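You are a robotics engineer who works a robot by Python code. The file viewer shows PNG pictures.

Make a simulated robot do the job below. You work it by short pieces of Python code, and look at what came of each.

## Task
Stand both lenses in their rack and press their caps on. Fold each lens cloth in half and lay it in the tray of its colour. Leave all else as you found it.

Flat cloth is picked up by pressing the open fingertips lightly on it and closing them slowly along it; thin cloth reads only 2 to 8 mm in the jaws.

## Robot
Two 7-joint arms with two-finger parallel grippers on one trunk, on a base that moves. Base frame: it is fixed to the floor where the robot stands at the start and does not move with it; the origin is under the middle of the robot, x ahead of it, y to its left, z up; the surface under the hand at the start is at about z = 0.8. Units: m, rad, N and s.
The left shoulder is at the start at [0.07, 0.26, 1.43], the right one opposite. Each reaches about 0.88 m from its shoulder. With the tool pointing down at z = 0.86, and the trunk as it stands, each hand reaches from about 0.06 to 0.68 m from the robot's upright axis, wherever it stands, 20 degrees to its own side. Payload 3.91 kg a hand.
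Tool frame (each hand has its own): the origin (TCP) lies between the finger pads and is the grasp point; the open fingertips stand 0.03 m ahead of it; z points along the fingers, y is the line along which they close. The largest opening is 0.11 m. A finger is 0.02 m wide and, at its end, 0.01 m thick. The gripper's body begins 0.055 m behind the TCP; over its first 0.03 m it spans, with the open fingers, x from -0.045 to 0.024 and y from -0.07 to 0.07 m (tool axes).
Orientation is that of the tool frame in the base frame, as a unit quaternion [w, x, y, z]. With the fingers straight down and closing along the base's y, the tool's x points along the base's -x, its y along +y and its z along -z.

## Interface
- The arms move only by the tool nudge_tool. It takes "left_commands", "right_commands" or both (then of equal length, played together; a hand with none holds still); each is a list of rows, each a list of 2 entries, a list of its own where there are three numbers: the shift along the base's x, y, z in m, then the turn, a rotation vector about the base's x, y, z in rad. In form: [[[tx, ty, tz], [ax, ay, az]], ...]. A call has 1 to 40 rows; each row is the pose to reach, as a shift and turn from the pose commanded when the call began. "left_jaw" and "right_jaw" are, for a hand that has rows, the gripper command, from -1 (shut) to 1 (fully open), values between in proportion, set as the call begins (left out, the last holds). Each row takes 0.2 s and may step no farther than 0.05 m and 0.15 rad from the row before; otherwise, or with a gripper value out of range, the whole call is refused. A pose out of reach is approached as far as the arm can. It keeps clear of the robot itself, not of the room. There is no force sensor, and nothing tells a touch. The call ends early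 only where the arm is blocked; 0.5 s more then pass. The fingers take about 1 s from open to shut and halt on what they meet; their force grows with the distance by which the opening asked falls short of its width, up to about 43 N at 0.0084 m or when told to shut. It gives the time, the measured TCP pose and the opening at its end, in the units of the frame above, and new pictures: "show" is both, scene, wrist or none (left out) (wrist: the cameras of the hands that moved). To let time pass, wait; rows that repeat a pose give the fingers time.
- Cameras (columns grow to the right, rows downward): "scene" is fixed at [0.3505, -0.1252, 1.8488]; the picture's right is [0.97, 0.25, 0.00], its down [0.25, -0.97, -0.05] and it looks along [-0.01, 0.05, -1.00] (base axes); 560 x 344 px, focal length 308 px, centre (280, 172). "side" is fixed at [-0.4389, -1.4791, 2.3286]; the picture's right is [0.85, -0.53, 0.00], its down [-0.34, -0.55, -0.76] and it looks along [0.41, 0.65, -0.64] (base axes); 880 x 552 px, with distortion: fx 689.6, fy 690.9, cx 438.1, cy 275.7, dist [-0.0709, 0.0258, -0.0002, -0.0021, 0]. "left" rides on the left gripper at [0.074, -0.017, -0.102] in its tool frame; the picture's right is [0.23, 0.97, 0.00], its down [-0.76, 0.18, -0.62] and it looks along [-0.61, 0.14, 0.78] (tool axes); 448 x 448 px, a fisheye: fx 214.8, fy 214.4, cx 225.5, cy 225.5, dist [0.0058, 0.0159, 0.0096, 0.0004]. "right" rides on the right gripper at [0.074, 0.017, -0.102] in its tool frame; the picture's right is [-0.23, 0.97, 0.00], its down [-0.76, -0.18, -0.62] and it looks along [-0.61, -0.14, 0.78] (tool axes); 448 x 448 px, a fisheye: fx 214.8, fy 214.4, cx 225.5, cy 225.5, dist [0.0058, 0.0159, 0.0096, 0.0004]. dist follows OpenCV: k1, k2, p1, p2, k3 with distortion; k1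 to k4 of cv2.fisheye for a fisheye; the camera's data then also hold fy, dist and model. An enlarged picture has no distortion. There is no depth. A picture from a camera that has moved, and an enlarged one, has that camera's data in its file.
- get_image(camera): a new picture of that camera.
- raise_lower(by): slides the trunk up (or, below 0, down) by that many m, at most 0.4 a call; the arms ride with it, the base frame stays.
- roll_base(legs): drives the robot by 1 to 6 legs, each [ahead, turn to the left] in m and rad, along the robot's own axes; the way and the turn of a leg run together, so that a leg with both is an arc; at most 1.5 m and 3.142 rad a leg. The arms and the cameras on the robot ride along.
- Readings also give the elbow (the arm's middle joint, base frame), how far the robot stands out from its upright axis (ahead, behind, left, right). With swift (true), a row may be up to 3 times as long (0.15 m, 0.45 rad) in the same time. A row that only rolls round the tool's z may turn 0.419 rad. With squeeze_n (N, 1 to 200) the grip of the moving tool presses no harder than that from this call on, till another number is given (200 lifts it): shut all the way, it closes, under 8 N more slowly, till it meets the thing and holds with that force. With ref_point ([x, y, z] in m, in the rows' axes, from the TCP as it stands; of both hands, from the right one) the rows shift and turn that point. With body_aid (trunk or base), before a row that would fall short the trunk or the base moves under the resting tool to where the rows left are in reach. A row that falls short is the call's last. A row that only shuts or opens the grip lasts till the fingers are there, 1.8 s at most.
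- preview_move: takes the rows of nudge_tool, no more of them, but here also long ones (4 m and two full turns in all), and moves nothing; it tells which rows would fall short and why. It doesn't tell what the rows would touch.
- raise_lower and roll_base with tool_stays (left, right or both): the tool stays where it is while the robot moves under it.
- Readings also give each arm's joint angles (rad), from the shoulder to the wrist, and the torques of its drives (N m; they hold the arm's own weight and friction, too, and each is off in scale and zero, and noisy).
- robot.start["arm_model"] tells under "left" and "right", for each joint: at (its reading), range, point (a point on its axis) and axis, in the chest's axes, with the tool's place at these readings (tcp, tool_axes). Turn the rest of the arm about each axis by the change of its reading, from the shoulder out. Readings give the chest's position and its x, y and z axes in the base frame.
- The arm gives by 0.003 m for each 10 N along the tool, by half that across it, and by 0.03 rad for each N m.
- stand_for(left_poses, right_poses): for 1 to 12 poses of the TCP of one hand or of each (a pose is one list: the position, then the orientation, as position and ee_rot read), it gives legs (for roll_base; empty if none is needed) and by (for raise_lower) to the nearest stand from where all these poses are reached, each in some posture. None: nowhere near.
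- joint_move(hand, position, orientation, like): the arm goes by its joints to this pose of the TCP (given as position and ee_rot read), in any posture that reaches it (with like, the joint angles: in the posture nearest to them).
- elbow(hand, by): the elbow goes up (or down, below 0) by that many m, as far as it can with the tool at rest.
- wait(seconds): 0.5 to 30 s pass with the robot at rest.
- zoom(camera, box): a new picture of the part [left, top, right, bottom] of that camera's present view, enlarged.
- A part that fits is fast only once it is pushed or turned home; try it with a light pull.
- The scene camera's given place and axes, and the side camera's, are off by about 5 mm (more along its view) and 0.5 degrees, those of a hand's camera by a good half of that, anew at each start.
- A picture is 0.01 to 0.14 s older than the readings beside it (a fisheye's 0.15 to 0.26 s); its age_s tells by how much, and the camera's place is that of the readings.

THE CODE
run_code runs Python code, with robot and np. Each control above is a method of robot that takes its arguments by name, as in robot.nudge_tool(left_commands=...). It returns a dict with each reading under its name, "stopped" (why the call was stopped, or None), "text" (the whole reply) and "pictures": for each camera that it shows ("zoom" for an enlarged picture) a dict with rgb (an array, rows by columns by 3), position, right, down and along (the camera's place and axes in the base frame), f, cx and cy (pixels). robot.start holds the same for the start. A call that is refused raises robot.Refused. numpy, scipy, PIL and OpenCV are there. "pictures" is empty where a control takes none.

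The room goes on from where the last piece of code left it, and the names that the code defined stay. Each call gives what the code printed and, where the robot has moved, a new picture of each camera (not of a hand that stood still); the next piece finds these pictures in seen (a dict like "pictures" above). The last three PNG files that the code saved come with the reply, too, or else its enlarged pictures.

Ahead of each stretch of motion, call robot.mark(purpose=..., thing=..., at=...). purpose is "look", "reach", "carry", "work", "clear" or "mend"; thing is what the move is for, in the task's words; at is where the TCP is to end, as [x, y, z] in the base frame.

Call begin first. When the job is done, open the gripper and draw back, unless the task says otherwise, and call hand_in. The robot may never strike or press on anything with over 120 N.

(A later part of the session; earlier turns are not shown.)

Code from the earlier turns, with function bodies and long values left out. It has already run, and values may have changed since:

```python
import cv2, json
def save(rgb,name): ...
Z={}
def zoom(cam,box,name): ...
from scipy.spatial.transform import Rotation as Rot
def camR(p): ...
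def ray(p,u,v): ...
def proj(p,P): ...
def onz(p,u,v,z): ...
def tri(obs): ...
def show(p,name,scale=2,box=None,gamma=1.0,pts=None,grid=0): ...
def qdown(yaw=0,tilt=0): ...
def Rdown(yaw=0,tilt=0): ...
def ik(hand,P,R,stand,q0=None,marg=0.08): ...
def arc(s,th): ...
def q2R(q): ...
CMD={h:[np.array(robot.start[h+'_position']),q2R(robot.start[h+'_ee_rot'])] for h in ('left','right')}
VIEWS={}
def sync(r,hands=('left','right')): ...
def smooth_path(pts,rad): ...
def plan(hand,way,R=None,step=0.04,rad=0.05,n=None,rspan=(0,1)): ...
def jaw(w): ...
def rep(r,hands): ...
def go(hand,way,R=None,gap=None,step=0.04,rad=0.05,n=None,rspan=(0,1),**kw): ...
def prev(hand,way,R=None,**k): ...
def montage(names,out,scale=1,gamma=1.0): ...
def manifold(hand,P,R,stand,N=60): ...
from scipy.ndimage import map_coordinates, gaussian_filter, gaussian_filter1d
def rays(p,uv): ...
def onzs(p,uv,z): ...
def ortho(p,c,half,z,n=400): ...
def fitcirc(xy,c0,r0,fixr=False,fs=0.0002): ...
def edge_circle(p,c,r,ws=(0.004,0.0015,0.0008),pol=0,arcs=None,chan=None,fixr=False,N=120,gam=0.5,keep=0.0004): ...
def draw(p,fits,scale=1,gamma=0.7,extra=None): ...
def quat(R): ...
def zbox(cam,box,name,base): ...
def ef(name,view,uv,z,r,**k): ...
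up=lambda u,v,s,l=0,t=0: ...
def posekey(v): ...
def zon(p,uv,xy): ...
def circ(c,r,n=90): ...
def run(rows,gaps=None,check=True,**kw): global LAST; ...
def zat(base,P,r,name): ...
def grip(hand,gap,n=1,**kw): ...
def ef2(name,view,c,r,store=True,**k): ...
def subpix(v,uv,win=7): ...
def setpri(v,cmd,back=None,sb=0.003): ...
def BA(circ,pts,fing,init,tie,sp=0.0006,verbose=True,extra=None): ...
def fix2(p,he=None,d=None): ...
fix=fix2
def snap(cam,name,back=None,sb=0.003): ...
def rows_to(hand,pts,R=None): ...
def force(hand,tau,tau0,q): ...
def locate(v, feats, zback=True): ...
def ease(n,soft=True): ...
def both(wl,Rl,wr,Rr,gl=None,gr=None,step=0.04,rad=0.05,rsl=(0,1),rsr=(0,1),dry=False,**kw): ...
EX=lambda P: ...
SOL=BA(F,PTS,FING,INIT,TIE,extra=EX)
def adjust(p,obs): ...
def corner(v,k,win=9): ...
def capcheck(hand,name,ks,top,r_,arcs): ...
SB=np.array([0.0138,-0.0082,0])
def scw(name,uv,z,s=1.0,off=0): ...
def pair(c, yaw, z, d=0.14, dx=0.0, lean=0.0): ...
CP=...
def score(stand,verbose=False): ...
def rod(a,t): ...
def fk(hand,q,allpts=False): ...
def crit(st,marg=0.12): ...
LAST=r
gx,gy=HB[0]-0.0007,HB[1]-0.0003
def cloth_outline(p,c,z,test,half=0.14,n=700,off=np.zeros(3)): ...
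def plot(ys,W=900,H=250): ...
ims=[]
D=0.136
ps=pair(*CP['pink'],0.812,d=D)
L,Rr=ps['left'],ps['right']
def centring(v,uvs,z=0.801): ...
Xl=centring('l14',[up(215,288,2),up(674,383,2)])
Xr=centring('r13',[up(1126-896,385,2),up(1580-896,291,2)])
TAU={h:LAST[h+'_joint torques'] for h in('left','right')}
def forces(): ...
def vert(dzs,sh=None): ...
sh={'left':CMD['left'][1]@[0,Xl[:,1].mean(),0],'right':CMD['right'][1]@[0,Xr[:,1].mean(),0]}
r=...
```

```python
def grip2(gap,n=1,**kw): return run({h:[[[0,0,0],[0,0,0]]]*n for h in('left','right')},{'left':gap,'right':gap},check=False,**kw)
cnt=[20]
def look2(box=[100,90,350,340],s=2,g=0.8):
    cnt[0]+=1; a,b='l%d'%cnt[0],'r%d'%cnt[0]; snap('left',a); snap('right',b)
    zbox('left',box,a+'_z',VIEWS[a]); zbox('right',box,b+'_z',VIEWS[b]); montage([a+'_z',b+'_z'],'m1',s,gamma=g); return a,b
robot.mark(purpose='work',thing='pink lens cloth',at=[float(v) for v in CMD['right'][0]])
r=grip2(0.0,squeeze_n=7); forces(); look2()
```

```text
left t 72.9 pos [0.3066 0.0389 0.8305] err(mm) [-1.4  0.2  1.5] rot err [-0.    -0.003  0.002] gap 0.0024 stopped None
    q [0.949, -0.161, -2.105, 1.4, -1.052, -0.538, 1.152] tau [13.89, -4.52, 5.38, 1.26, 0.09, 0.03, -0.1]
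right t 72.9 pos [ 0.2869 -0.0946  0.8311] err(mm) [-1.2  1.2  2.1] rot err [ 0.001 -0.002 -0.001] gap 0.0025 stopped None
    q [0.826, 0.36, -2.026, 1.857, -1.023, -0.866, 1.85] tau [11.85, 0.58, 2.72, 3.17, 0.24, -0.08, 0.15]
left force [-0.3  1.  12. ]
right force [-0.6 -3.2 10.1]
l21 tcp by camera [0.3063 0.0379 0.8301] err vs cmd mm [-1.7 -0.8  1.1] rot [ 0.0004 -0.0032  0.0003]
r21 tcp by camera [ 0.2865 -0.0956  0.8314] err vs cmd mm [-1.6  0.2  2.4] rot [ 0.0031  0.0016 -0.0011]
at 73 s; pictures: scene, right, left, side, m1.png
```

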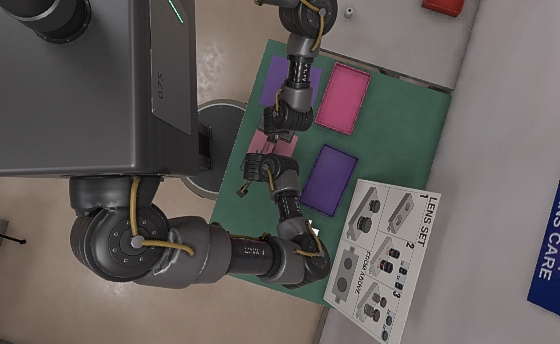

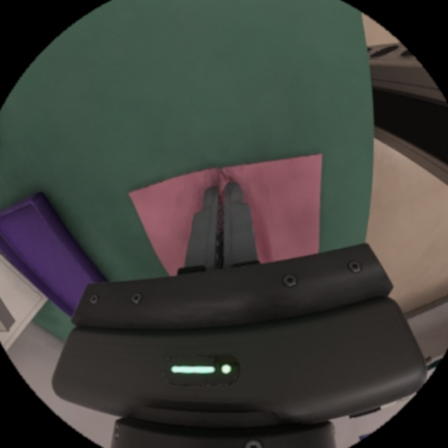

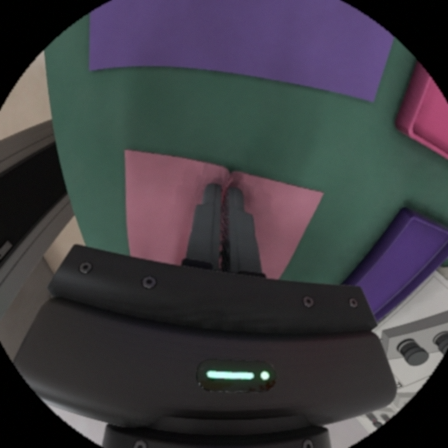

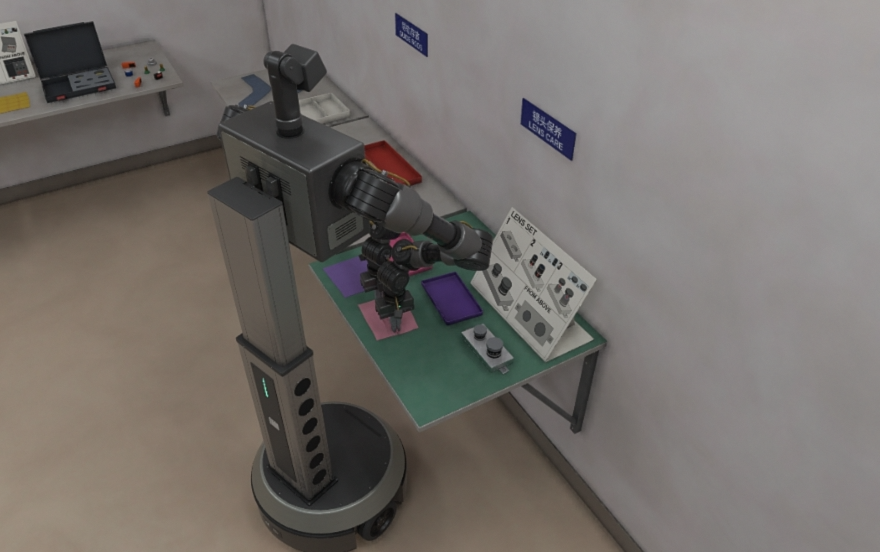

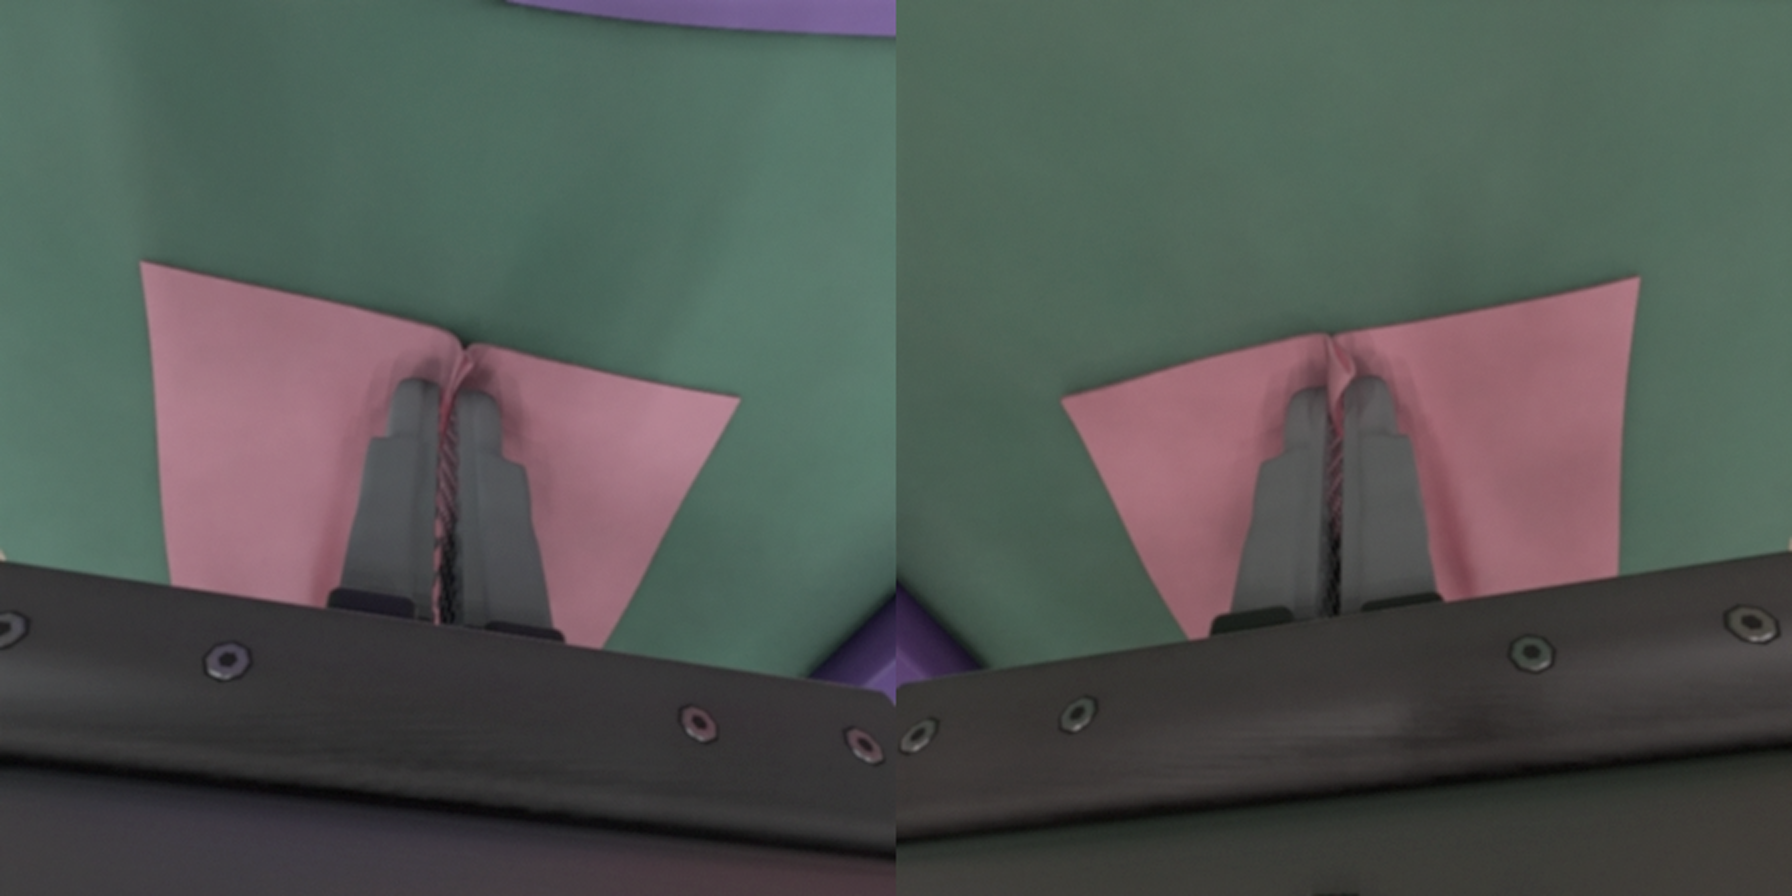

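```python
centring('l21_z',[up(140,261,2),up(741,398,2)]); centring('r21_z',[up(1061-896,399,2),up(1641-896,276,2)])
def pairmove(poses,n=None,step=0.03,rad=0.04,dry=False,gap=None,profile=None,**kw):
    # poses: list of (cx,cy,ztip,yaw,lean); the pair is moved as one rigid body from PAIR
    global PAIR
    W=np.array([1,1,1,0.15,0.15]); path=smooth_path([np.array(PAIR)*W]+[np.array(p)*W for p in poses],rad)
    s=np.r_[0,np.cumsum(np.linalg.norm(np.diff(path,axis=0),axis=1))]
    if n is None:
        n=2
        while np.diff(np.r_[0,ease(n)]).max()*s[-1]>step: n+=1
    e=ease(n) if profile is None else profile
    return pairrows([np.array([np.interp(t*s[-1],s,path[:,k]) for k in range(5)])/W for t in e],dry,gap,**kw)
def pairrows(states,dry=False,gap=None,**kw):
    global PAIR
    p0=pair(PAIR[:2],PAIR[3],PAIR[2],D,0,PAIR[4]); rows={'left':[],'right':[]}
    for st in states:
        p=pair(st[:2],st[3],st[2],D,0,st[4])
        for h in rows: rows[h].append([[float(v) for v in p[h][0]-p0[h][0]],[float(v) for v in Rot.from_matrix(p[h][1]@p0[h][1].T).as_rotvec()]])
    if dry: print(len(states),robot.preview_move(left_commands=rows['left'],right_commands=rows['right'])['text']); return
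    r=run(rows,{'left':gap,'right':gap},**kw); PAIR=tuple(states[-1]); return r
c=(CMD['left'][0]+CMD['right'][0])/2; PAIR=(c[0],c[1],c[2]-0.03,-0.139,0.0); print(PAIR)
T=CP['pinkT']
pairmove([(c[0],c[1],0.90,-0.139,0),(T[0][0]+0.035,T[0][1],0.90,T[1],0),(T[0][0]-0.025,T[0][1],0.812,T[1],0.4)],dry=True)
robot.mark(purpose='work',thing='pink lens cloth',at=[float(v) for v in CMD['right'][0]+[0,0,0.1]])
r=pairmove([(c[0],c[1],0.90,-0.139,0)],step=0.016)
look2(); zoom('side',[345,270,445,350],'sd1')
```

```text
l21_z corners in tool [ 0.0242 -0.0703  0.0284  0.0227  0.0701  0.0289] width 0.1404 mid y -0.0001
r21_z corners in tool [ 0.0213 -0.0677  0.0289  0.0203  0.0707  0.0292] width 0.1385 mid y 0.0015
(np.float64(0.29807976920178714), np.float64(-0.028529287051985267), np.float64(0.799), -0.139, 0.0)
21 every row is in reach
left t 75.3 pos [0.3067 0.0394 0.9304] err(mm) [-1.3  0.7  0.4] rot err [-0.003 -0.003 -0.001] gap 0.0031 stopped None
    q [1.152, -0.175, -2.035, 1.73, -1.251, -0.469, 1.489] tau [17.55, -3.54, 8.06, 1.75, -0.27, 0.31, -0.12]
right t 75.3 pos [ 0.2881 -0.0953  0.9285] err(mm) [-0.   0.5 -1.5] rot err [ 0.003 -0.    -0.001] gap 0.0024 stopped None
    q [1.115, 0.213, -2.19, 2.206, -1.248, -0.777, 2.443] tau [13.99, 0.69, 3.16, 3.67, -0.03, 0.22, 0.04]
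l22 tcp by camera [0.307  0.0383 0.9287] err vs cmd mm [-1.  -0.4 -1.3] rot [-0.0026 -0.0015  0.0006]
r22 tcp by camera [ 0.2869 -0.0961  0.9295] err vs cmd mm [-1.3 -0.3 -0.5] rot [0.0024 0.0018 0.0002]
sd1 (548, 880, 3) 4729.4 735.7 39.0
at 76 s; pictures: scene, right, left, side, m1.png, sd1.png
```

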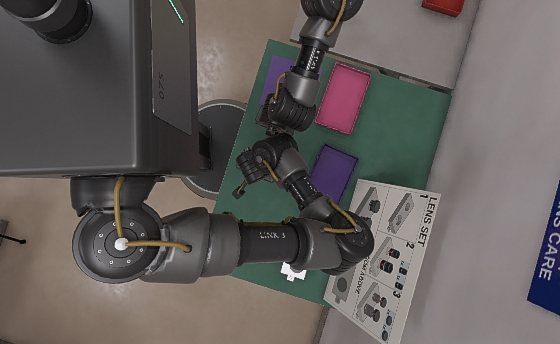

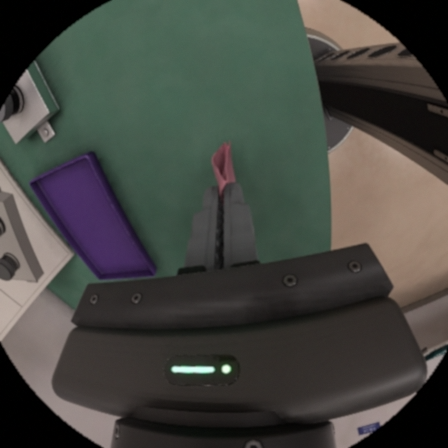

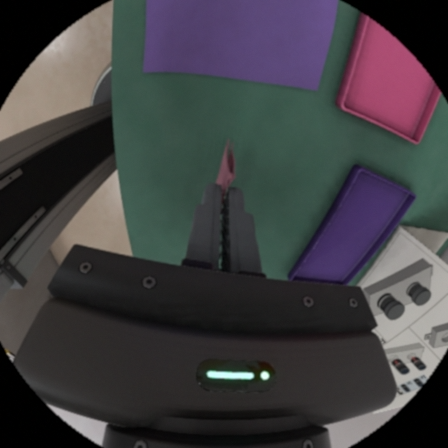

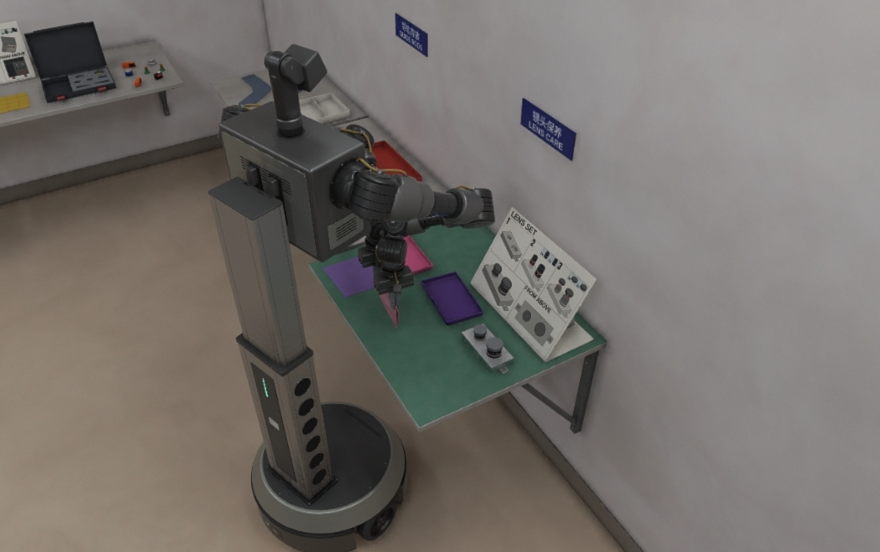

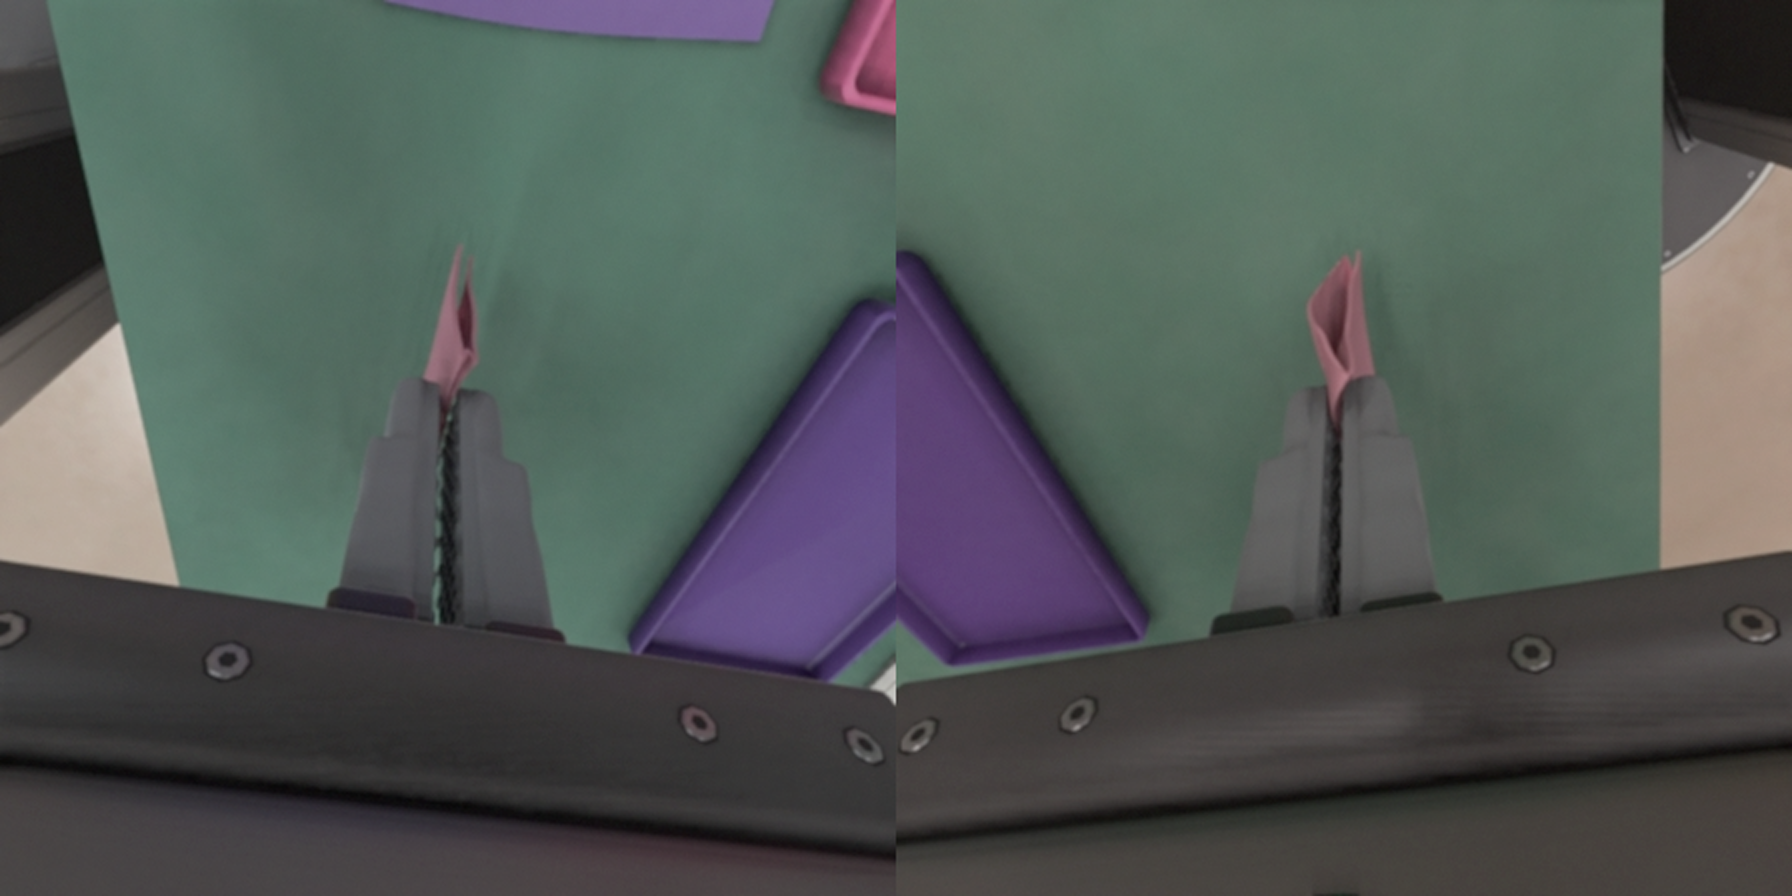

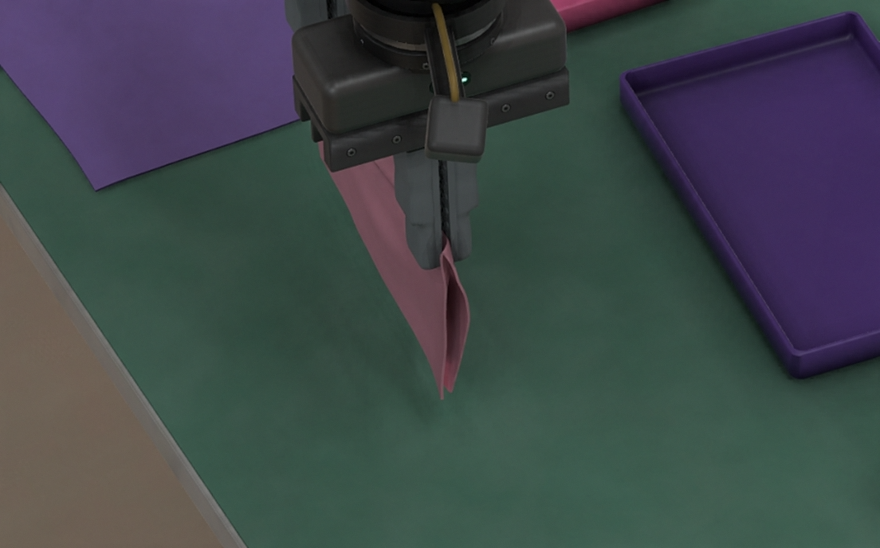

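```python
def sdfix(z):
    # side camera, turned so that the rack's corner c1 falls on its true place
    q=dict(z); o,d=ray(Z['sd_rack'],488,411); t=SOL['c1'][:3]-o; t/=np.linalg.norm(t); R=Rot.from_rotvec(np.cross(d,t)).as_matrix()@camR(z); q['right'],q['down'],q['along']=R.T; return q
S1=sdfix(Z['sd1']); print('check c4',proj(sdfix(Z['sd_rack']),SOL['c4']))
print('right end corners',tri([(S1,443,399),(fix('r22_z'),*up(1360-896,250,2))]),tri([(S1,451,391),(fix('r22_z'),*up(1346-896,257,2))]))
L12=fix('l12')
for uv,uv2 in [((486,372),(499,430)),((789,315),(616,93)),((768,463),(815,161)),((518,518),(700,498))]:
    sc=dict(Z['sc_cl1']); sc['position']=sc['position']+SB
    print('pink tray rim',tri([(L12,*up(*uv,2)),(sc,*up(*uv2,1.6))]))
zat('l22',(0.43,0.105,0.81),0.035,'t1'); zat('r22',(0.44,-0.165,0.81),0.035,'t2'); zoom('side',[440,305,470,328],'sd_t')
montage(['t1','t2',Z['sd_t']['rgb']],'m1',gamma=0.7)
```

```text
check c4 [[423.0583  66.3693]]
right end corners (array([ 0.2766, -0.1138,  0.8291]), [0.0008, 0.0008]) (array([ 0.2811, -0.114 ,  0.8319]), [0.0005, 0.0005])
pink tray rim (array([0.423 , 0.1107, 0.8017]), [0.001, 0.001])
pink tray rim (array([0.4407, 0.3327, 0.8086]), [0.0003, 0.0003])
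pink tray rim (array([0.569 , 0.3179, 0.8198]), [0.0005, 0.0005])
pink tray rim (array([0.5519, 0.0972, 0.8131]), [0.0001, 0.0001])
sd_t (548, 880, 3) 10481.6 182.3 -345.7
at 76 s; pictures: sd_t.png, m1.png
```

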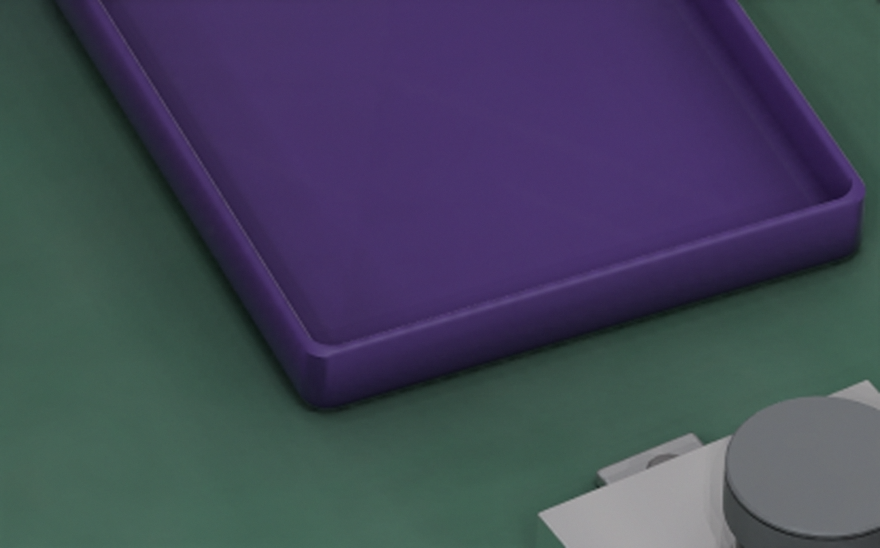

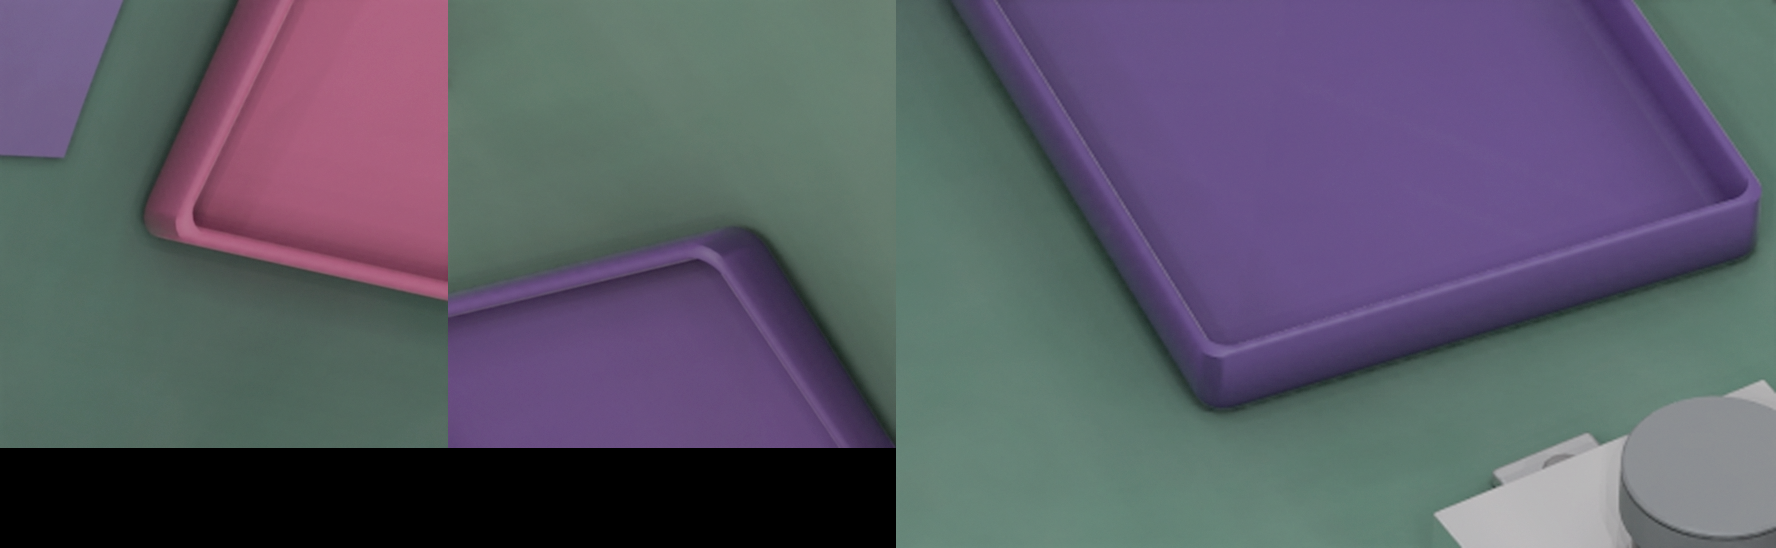

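```python
def tr(T,dx,z,lean=0.0,dy=0.0):
    (cx,cy),yaw=T; return (cx+dx*np.cos(yaw)-dy*np.sin(yaw),cy+dx*np.sin(yaw)+dy*np.cos(yaw),z,yaw,lean)
T=((0.4955,0.2128),-0.082)
robot.mark(purpose='carry',thing='pink lens cloth',at=[0.465,0.147,0.842])
r=pairmove([tr(T,0.047,0.90),tr(T,0.047,0.888)],step=0.028,rad=0.02)
look2(box=[70,60,380,370]); zoom('side',[370,215,460,290],'sd1')
```

```text
left t 79.9 pos [0.5466 0.2774 0.9169] err(mm) [-1.8  0.8 -1.1] rot err [-0.006 -0.005 -0.001] gap 0.0031 stopped None
    q [1.288, 0.061, -2.091, 0.887, -0.97, 0.096, 0.552] tau [25.79, -0.28, 5.38, -1.79, -0.32, -0.16, -0.05]
right t 79.9 pos [0.5368 0.1401 0.9171] err(mm) [ 0.5 -1.2 -0.9] rot err [ 0.     0.003 -0.004] gap 0.0024 stopped None
    q [1.243, -0.199, -2.061, 0.812, -1.047, 0.04, 1.485] tau [21.69, -1.42, 3.49, -1.25, -0.43, -0.01, 0.01]
l23 tcp by camera [0.547  0.2767 0.9158] err vs cmd mm [-1.4  0.  -2.2] rot [-0.0058 -0.0045 -0.0002]
r23 tcp by camera [0.5341 0.1404 0.9176] err vs cmd mm [-2.2 -0.9 -0.4] rot [-0.0035  0.0054 -0.0049]
sd1 (548, 880, 3) 5047.2 609.1 443.9
at 80 s; pictures: scene, right, left, side, m1.png, sd1.png
```

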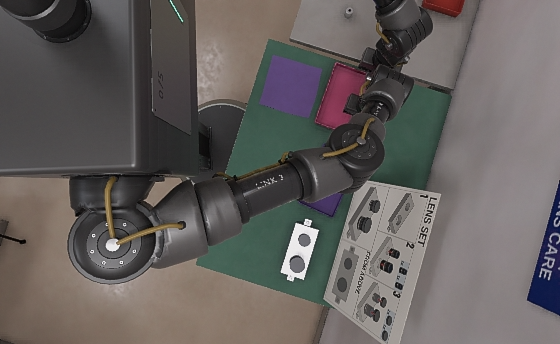

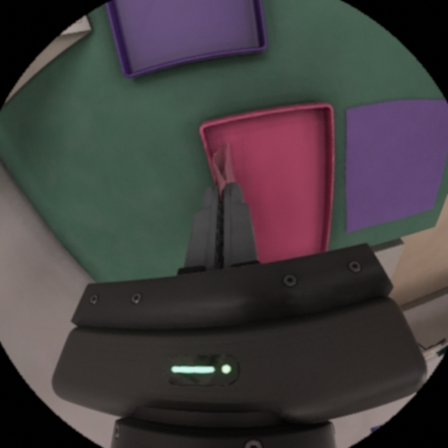

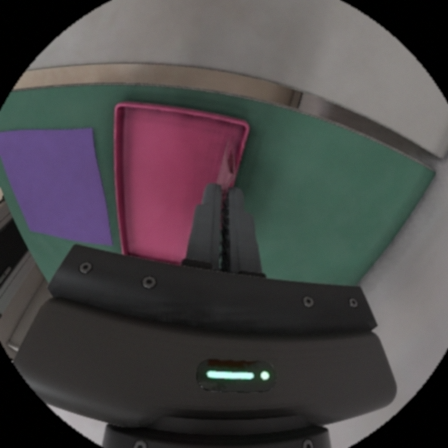

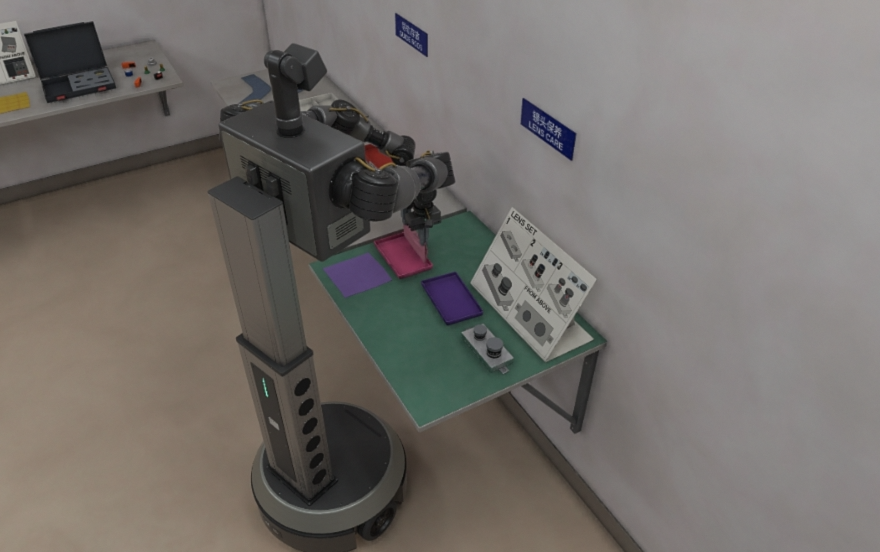

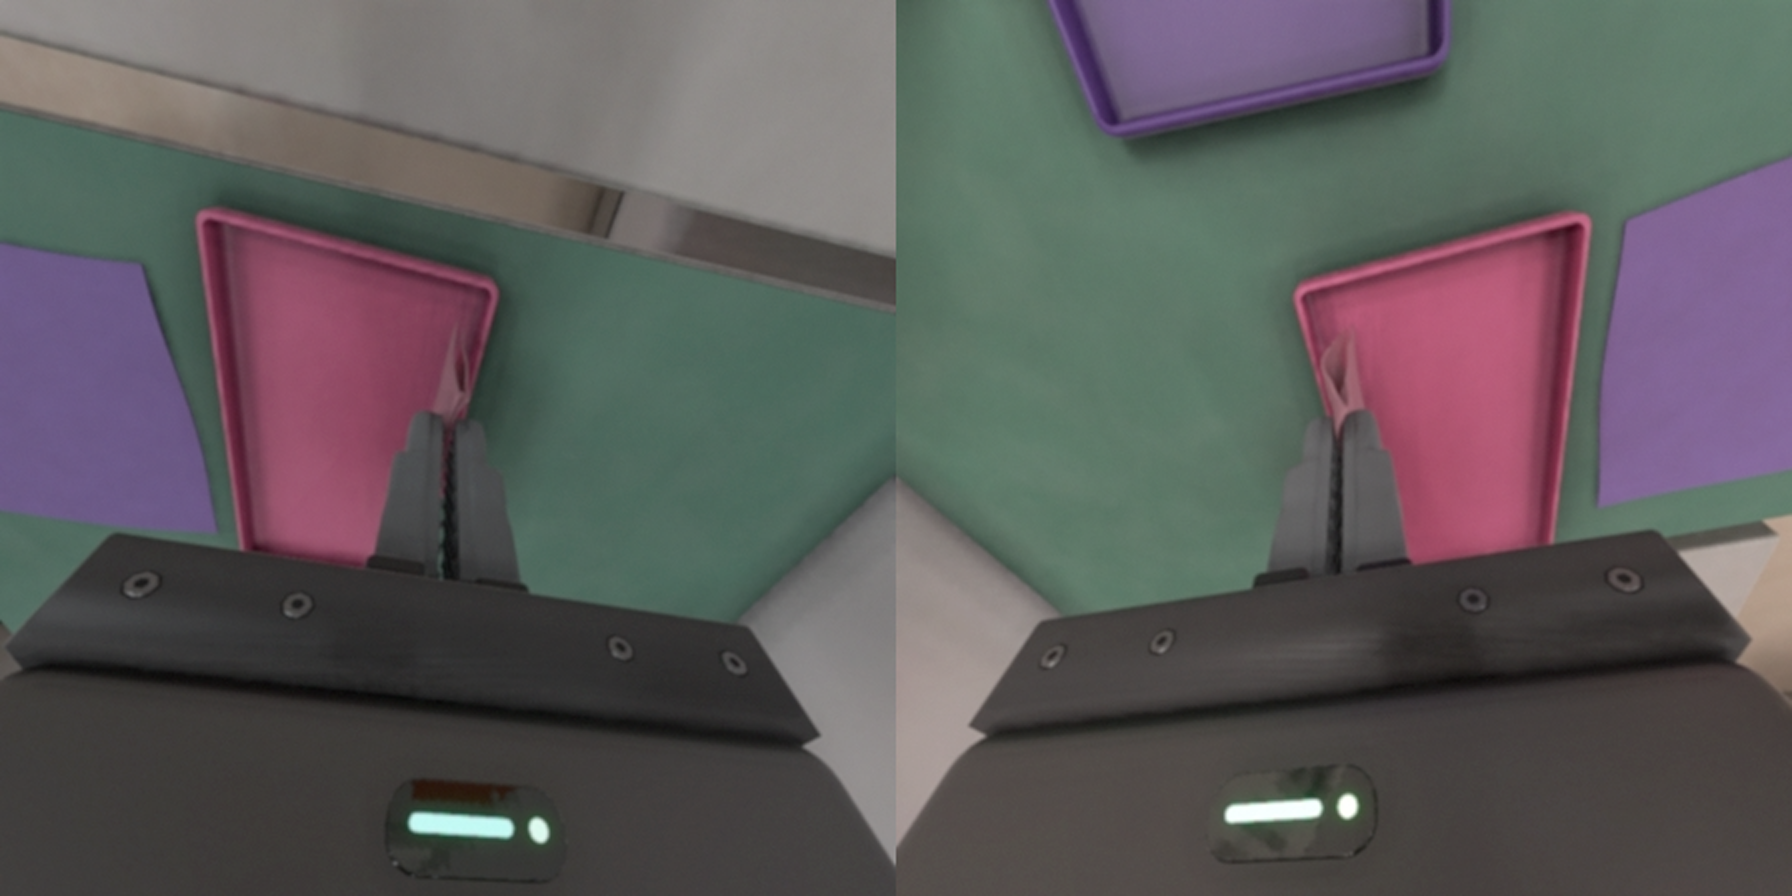

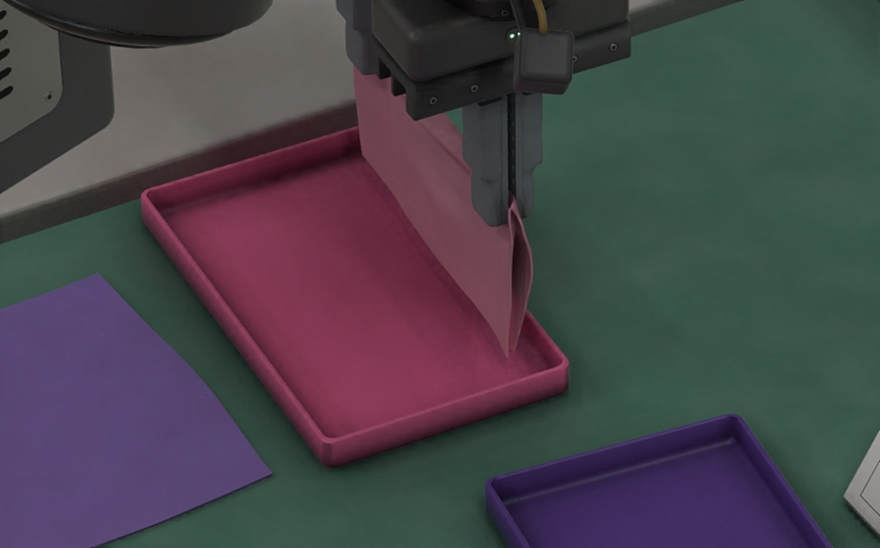

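```python
def intray(T,X):
    (cx,cy),yaw=T; d=np.array(X[:2])-[cx,cy]; return np.array([d@[np.cos(yaw),np.sin(yaw)],d@[-np.sin(yaw),np.cos(yaw)],X[2]]).round(4)
Lz,Rz=fix('l23_z'),fix('r23_z')
for p,uv in [(Lz,(195,207)),(Lz,(501,284)),(Rz,(1291-896,287)),(Rz,(1592-896,209))]: print('rim corner',intray(T,onz(p,*up(*uv,2),0.815)))
S1=sdfix(Z['sd1'])
print('right end',intray(T,tri([(S1,507,357),(Rz,*up(1353-896,325,2))])[0]))
print('left end',intray(T,tri([(S1,362,156),(Lz,*up(458,318,2))])[0]))
zbox('left',[200,125,255,200],'a',VIEWS['l23']); zbox('right',[195,125,250,200],'b',VIEWS['r23']); montage(['a','b'],'m1',1.5,gamma=0.8)
```

```text
rim corner [-0.0671  0.11    0.815 ]
rim corner [0.0632 0.1103 0.815 ]
rim corner [ 0.0618 -0.1099  0.815 ]
rim corner [-0.0687 -0.1091  0.815 ]
right end [ 0.038  -0.0878  0.817 ]
left end [0.0477 0.0916 0.8142]
at 80 s; pictures: m1.png
```

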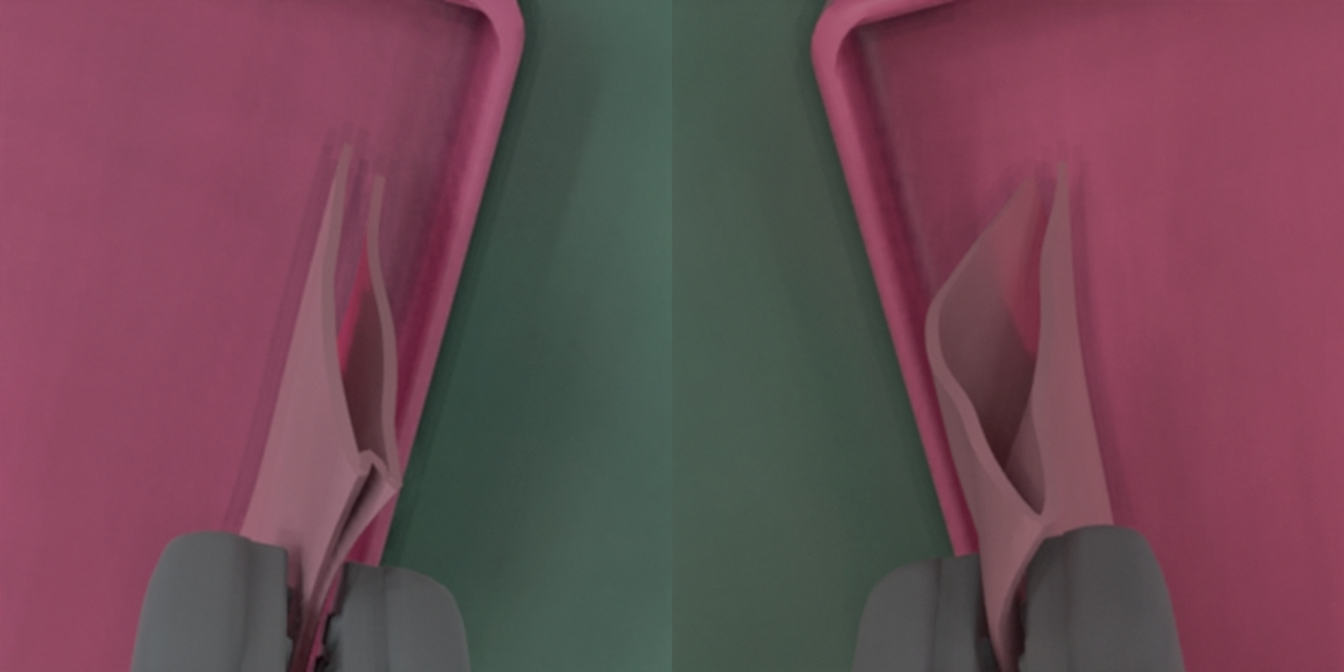

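```python
LAY=[(0.048,0.883,0.0),(0.047,0.878,0.02),(0.043,0.8745,0.05),(0.037,0.871,0.09),(0.029,0.8665,0.14),(0.020,0.8605,0.19),(0.011,0.8535,0.24),(0.002,0.8455,0.29),(-0.007,0.837,0.34),(-0.015,0.8285,0.39),(-0.021,0.8215,0.43),(-0.025,0.817,0.45),(-0.0265,0.8155,0.45)]
robot.mark(purpose='carry',thing='pink lens cloth',at=[0.452,0.147,0.842])
r=pairrows([tr(T,*s) for s in LAY])
look2(box=[70,60,380,370]); zoom('side',[370,215,460,290],'sd1')
```

```text
left t 83.4 pos [0.4616 0.2846 0.8424] err(mm) [-0.6  0.9 -0.1] rot err [-0.003  0.001  0.   ] gap 0.0031 stopped None
    q [1.1, 0.403, -2.169, 1.463, -0.318, -0.595, 0.468] tau [20.62, 0.32, 6.63, 0.22, 0.55, -0.14, -0.05]
right t 83.4 pos [0.4504 0.148  0.8436] err(mm) [ 0.4 -0.3  1.1] rot err [ 0.003 -0.003 -0.003] gap 0.0025 stopped None
    q [0.96, -0.281, -2.03, 0.941, -1.058, -0.77, 1.672] tau [18.52, -5.61, 3.73, 1.62, -0.34, -0.31, 0.13]
l24 tcp by camera [0.4616 0.2832 0.8416] err vs cmd mm [-0.5 -0.5 -0.9] rot [-0.0022  0.0013  0.0001]
r24 tcp by camera [0.4483 0.1476 0.8433] err vs cmd mm [-1.7 -0.8  0.8] rot [ 0.002   0.0002 -0.0021]
sd1 (548, 880, 3) 5047.2 609.1 443.9
at 83 s; pictures: scene, right, left, side, m1.png, sd1.png
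```

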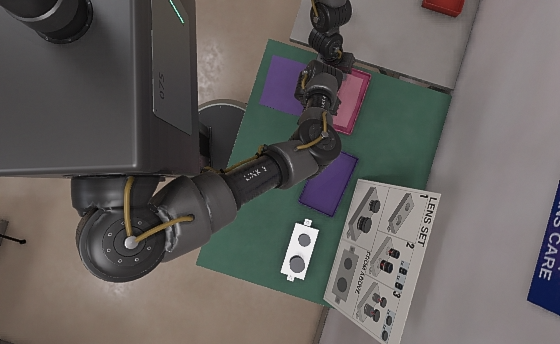

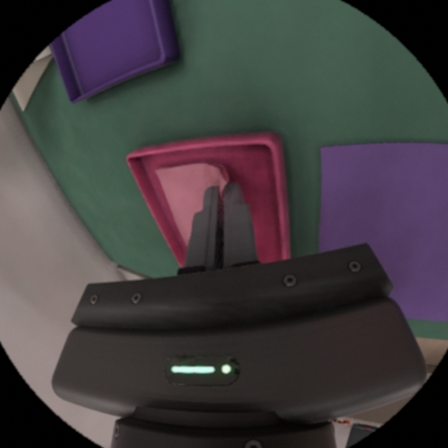

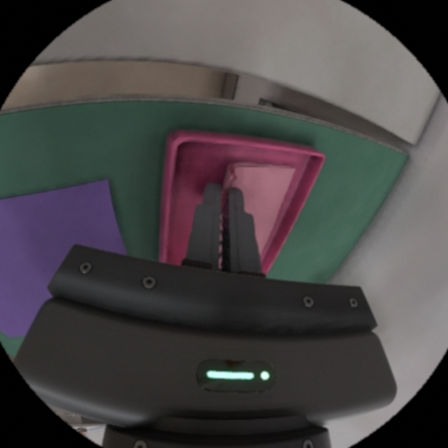

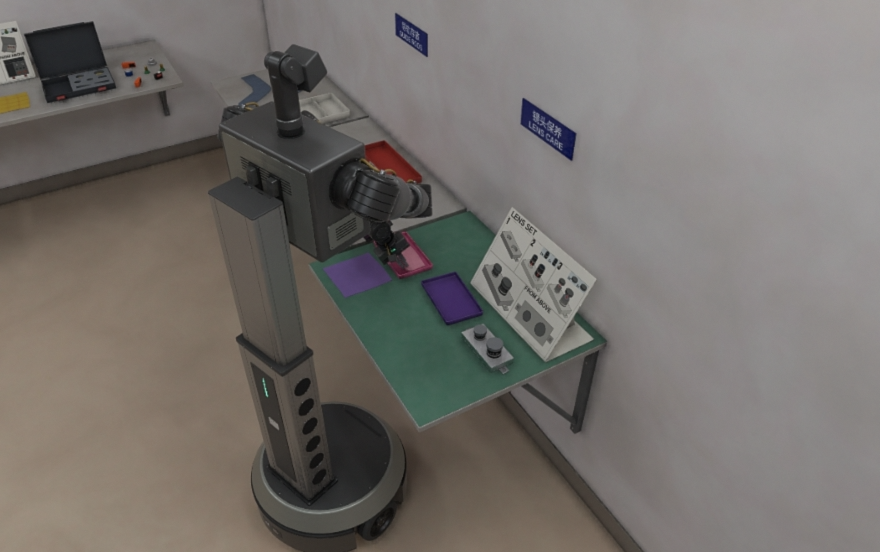

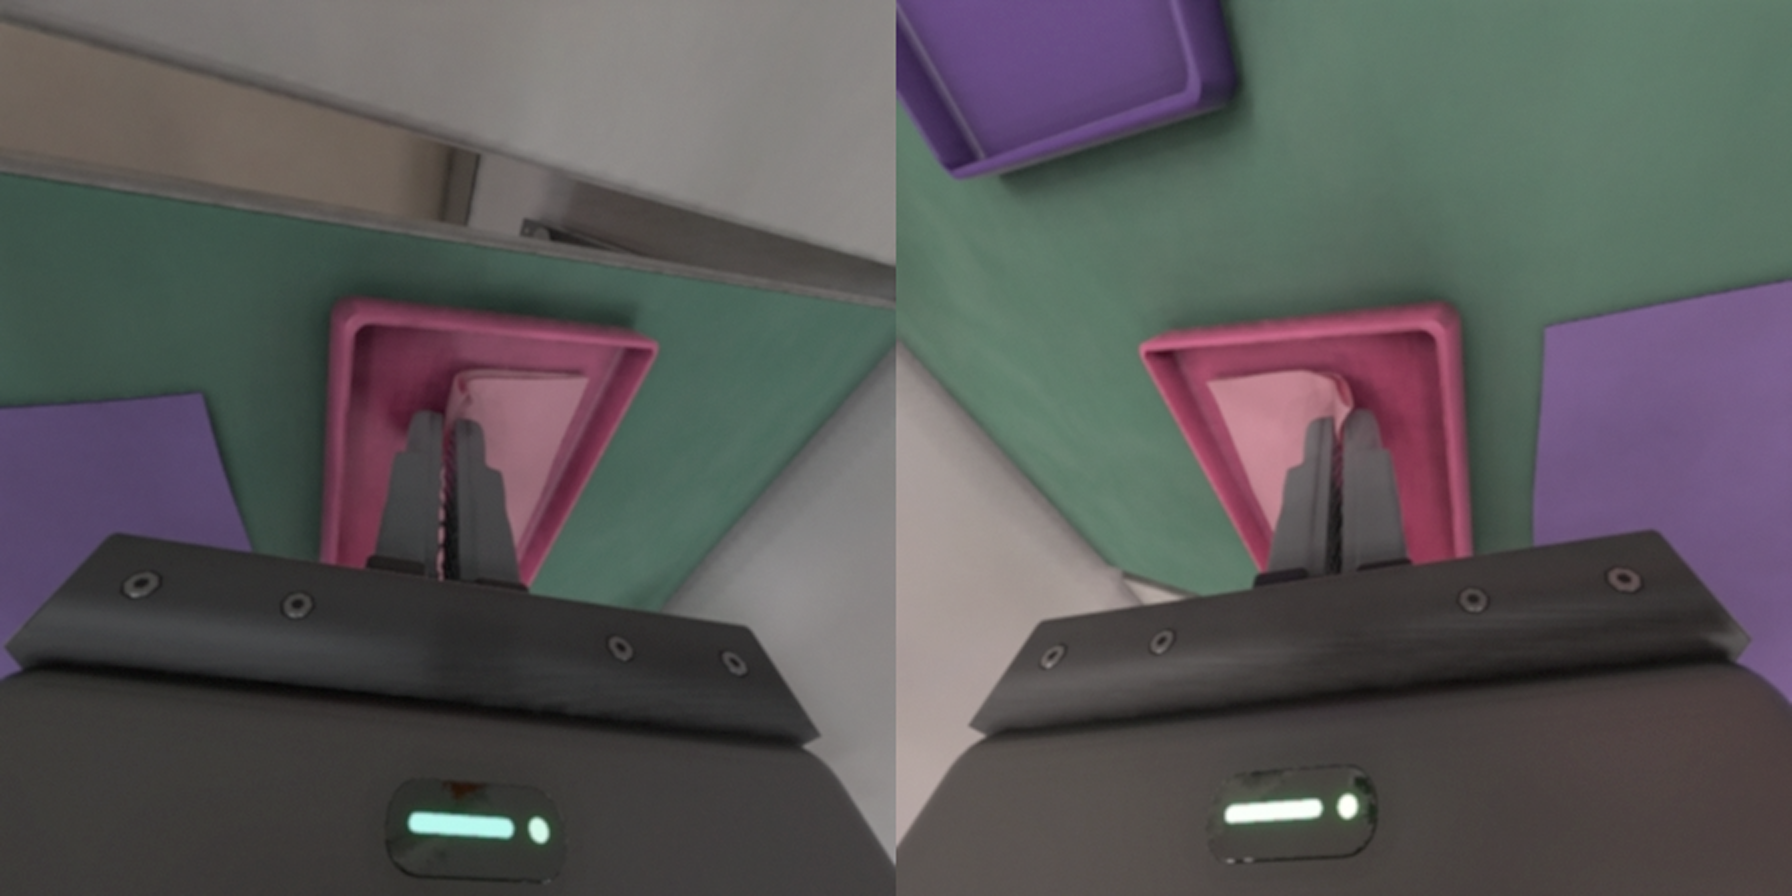

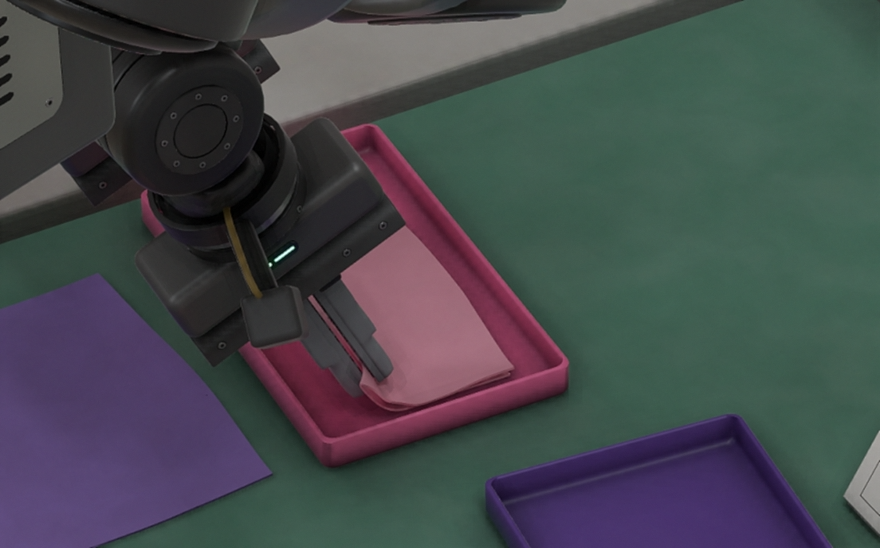

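```python
robot.mark(purpose='clear',thing='pink lens cloth',at=[0.425,0.15,0.885])
r=grip2(0.016)
r=pairmove([tr(T,-0.035,0.829,0.45),tr(T,-0.055,0.86,0.35)],step=0.012,rad=0.01)
look2(box=[70,60,380,370]); zoom('side',[370,215,460,290],'sd1')
```

```text
left t 84.2 pos [0.4618 0.285  0.8422] err(mm) [-0.4  1.3 -0.3] rot err [-0.003  0.001  0.   ] gap 0.0161 stopped None
    q [1.1, 0.401, -2.169, 1.461, -0.316, -0.593, 0.468] tau [20.09, 0.29, 6.9, 1.2, 0.69, 0.02, -0.12]
right t 84.2 pos [0.4508 0.1477 0.8433] err(mm) [ 0.8 -0.6  0.8] rot err [ 0.003 -0.003 -0.003] gap 0.0166 stopped None
    q [0.96, -0.279, -2.03, 0.942, -1.056, -0.77, 1.672] tau [16.99, -6.03, 4.26, 0.83, -0.02, -0.42, 0.08]
left t 86.3 pos [0.4353 0.2849 0.8883] err(mm) [-1.2 -0.9  0.1] rot err [-0.004  0.001 -0.001] gap 0.0161 stopped None
    q [1.189, 0.459, -2.11, 1.651, -0.571, -0.616, 0.618] tau [20.52, 0.47, 7.06, 0.71, 0.37, 0.08, -0.07]
right t 86.3 pos [0.4248 0.15   0.8885] err(mm) [ 0.5 -0.4  0.3] rot err [-0.001  0.002  0.001] gap 0.0166 stopped None
    q [1.014, -0.239, -1.888, 1.141, -1.272, -0.761, 1.812] tau [18.39, -6.58, 5.41, 1.39, -0.21, -0.25, 0.1]
l25 tcp by camera [0.4364 0.2855 0.8872] err vs cmd mm [-0.1 -0.3 -0.9] rot [-0.0043  0.0014 -0.0004]
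r25 tcp by camera [0.4247 0.1503 0.8871] err vs cmd mm [ 0.3 -0.1 -1.1] rot [-0.0012  0.0023  0.0016]
sd1 (548, 880, 3) 5047.2 609.1 443.9
at 86 s; pictures: scene, right, left, side, m1.png, sd1.png
```

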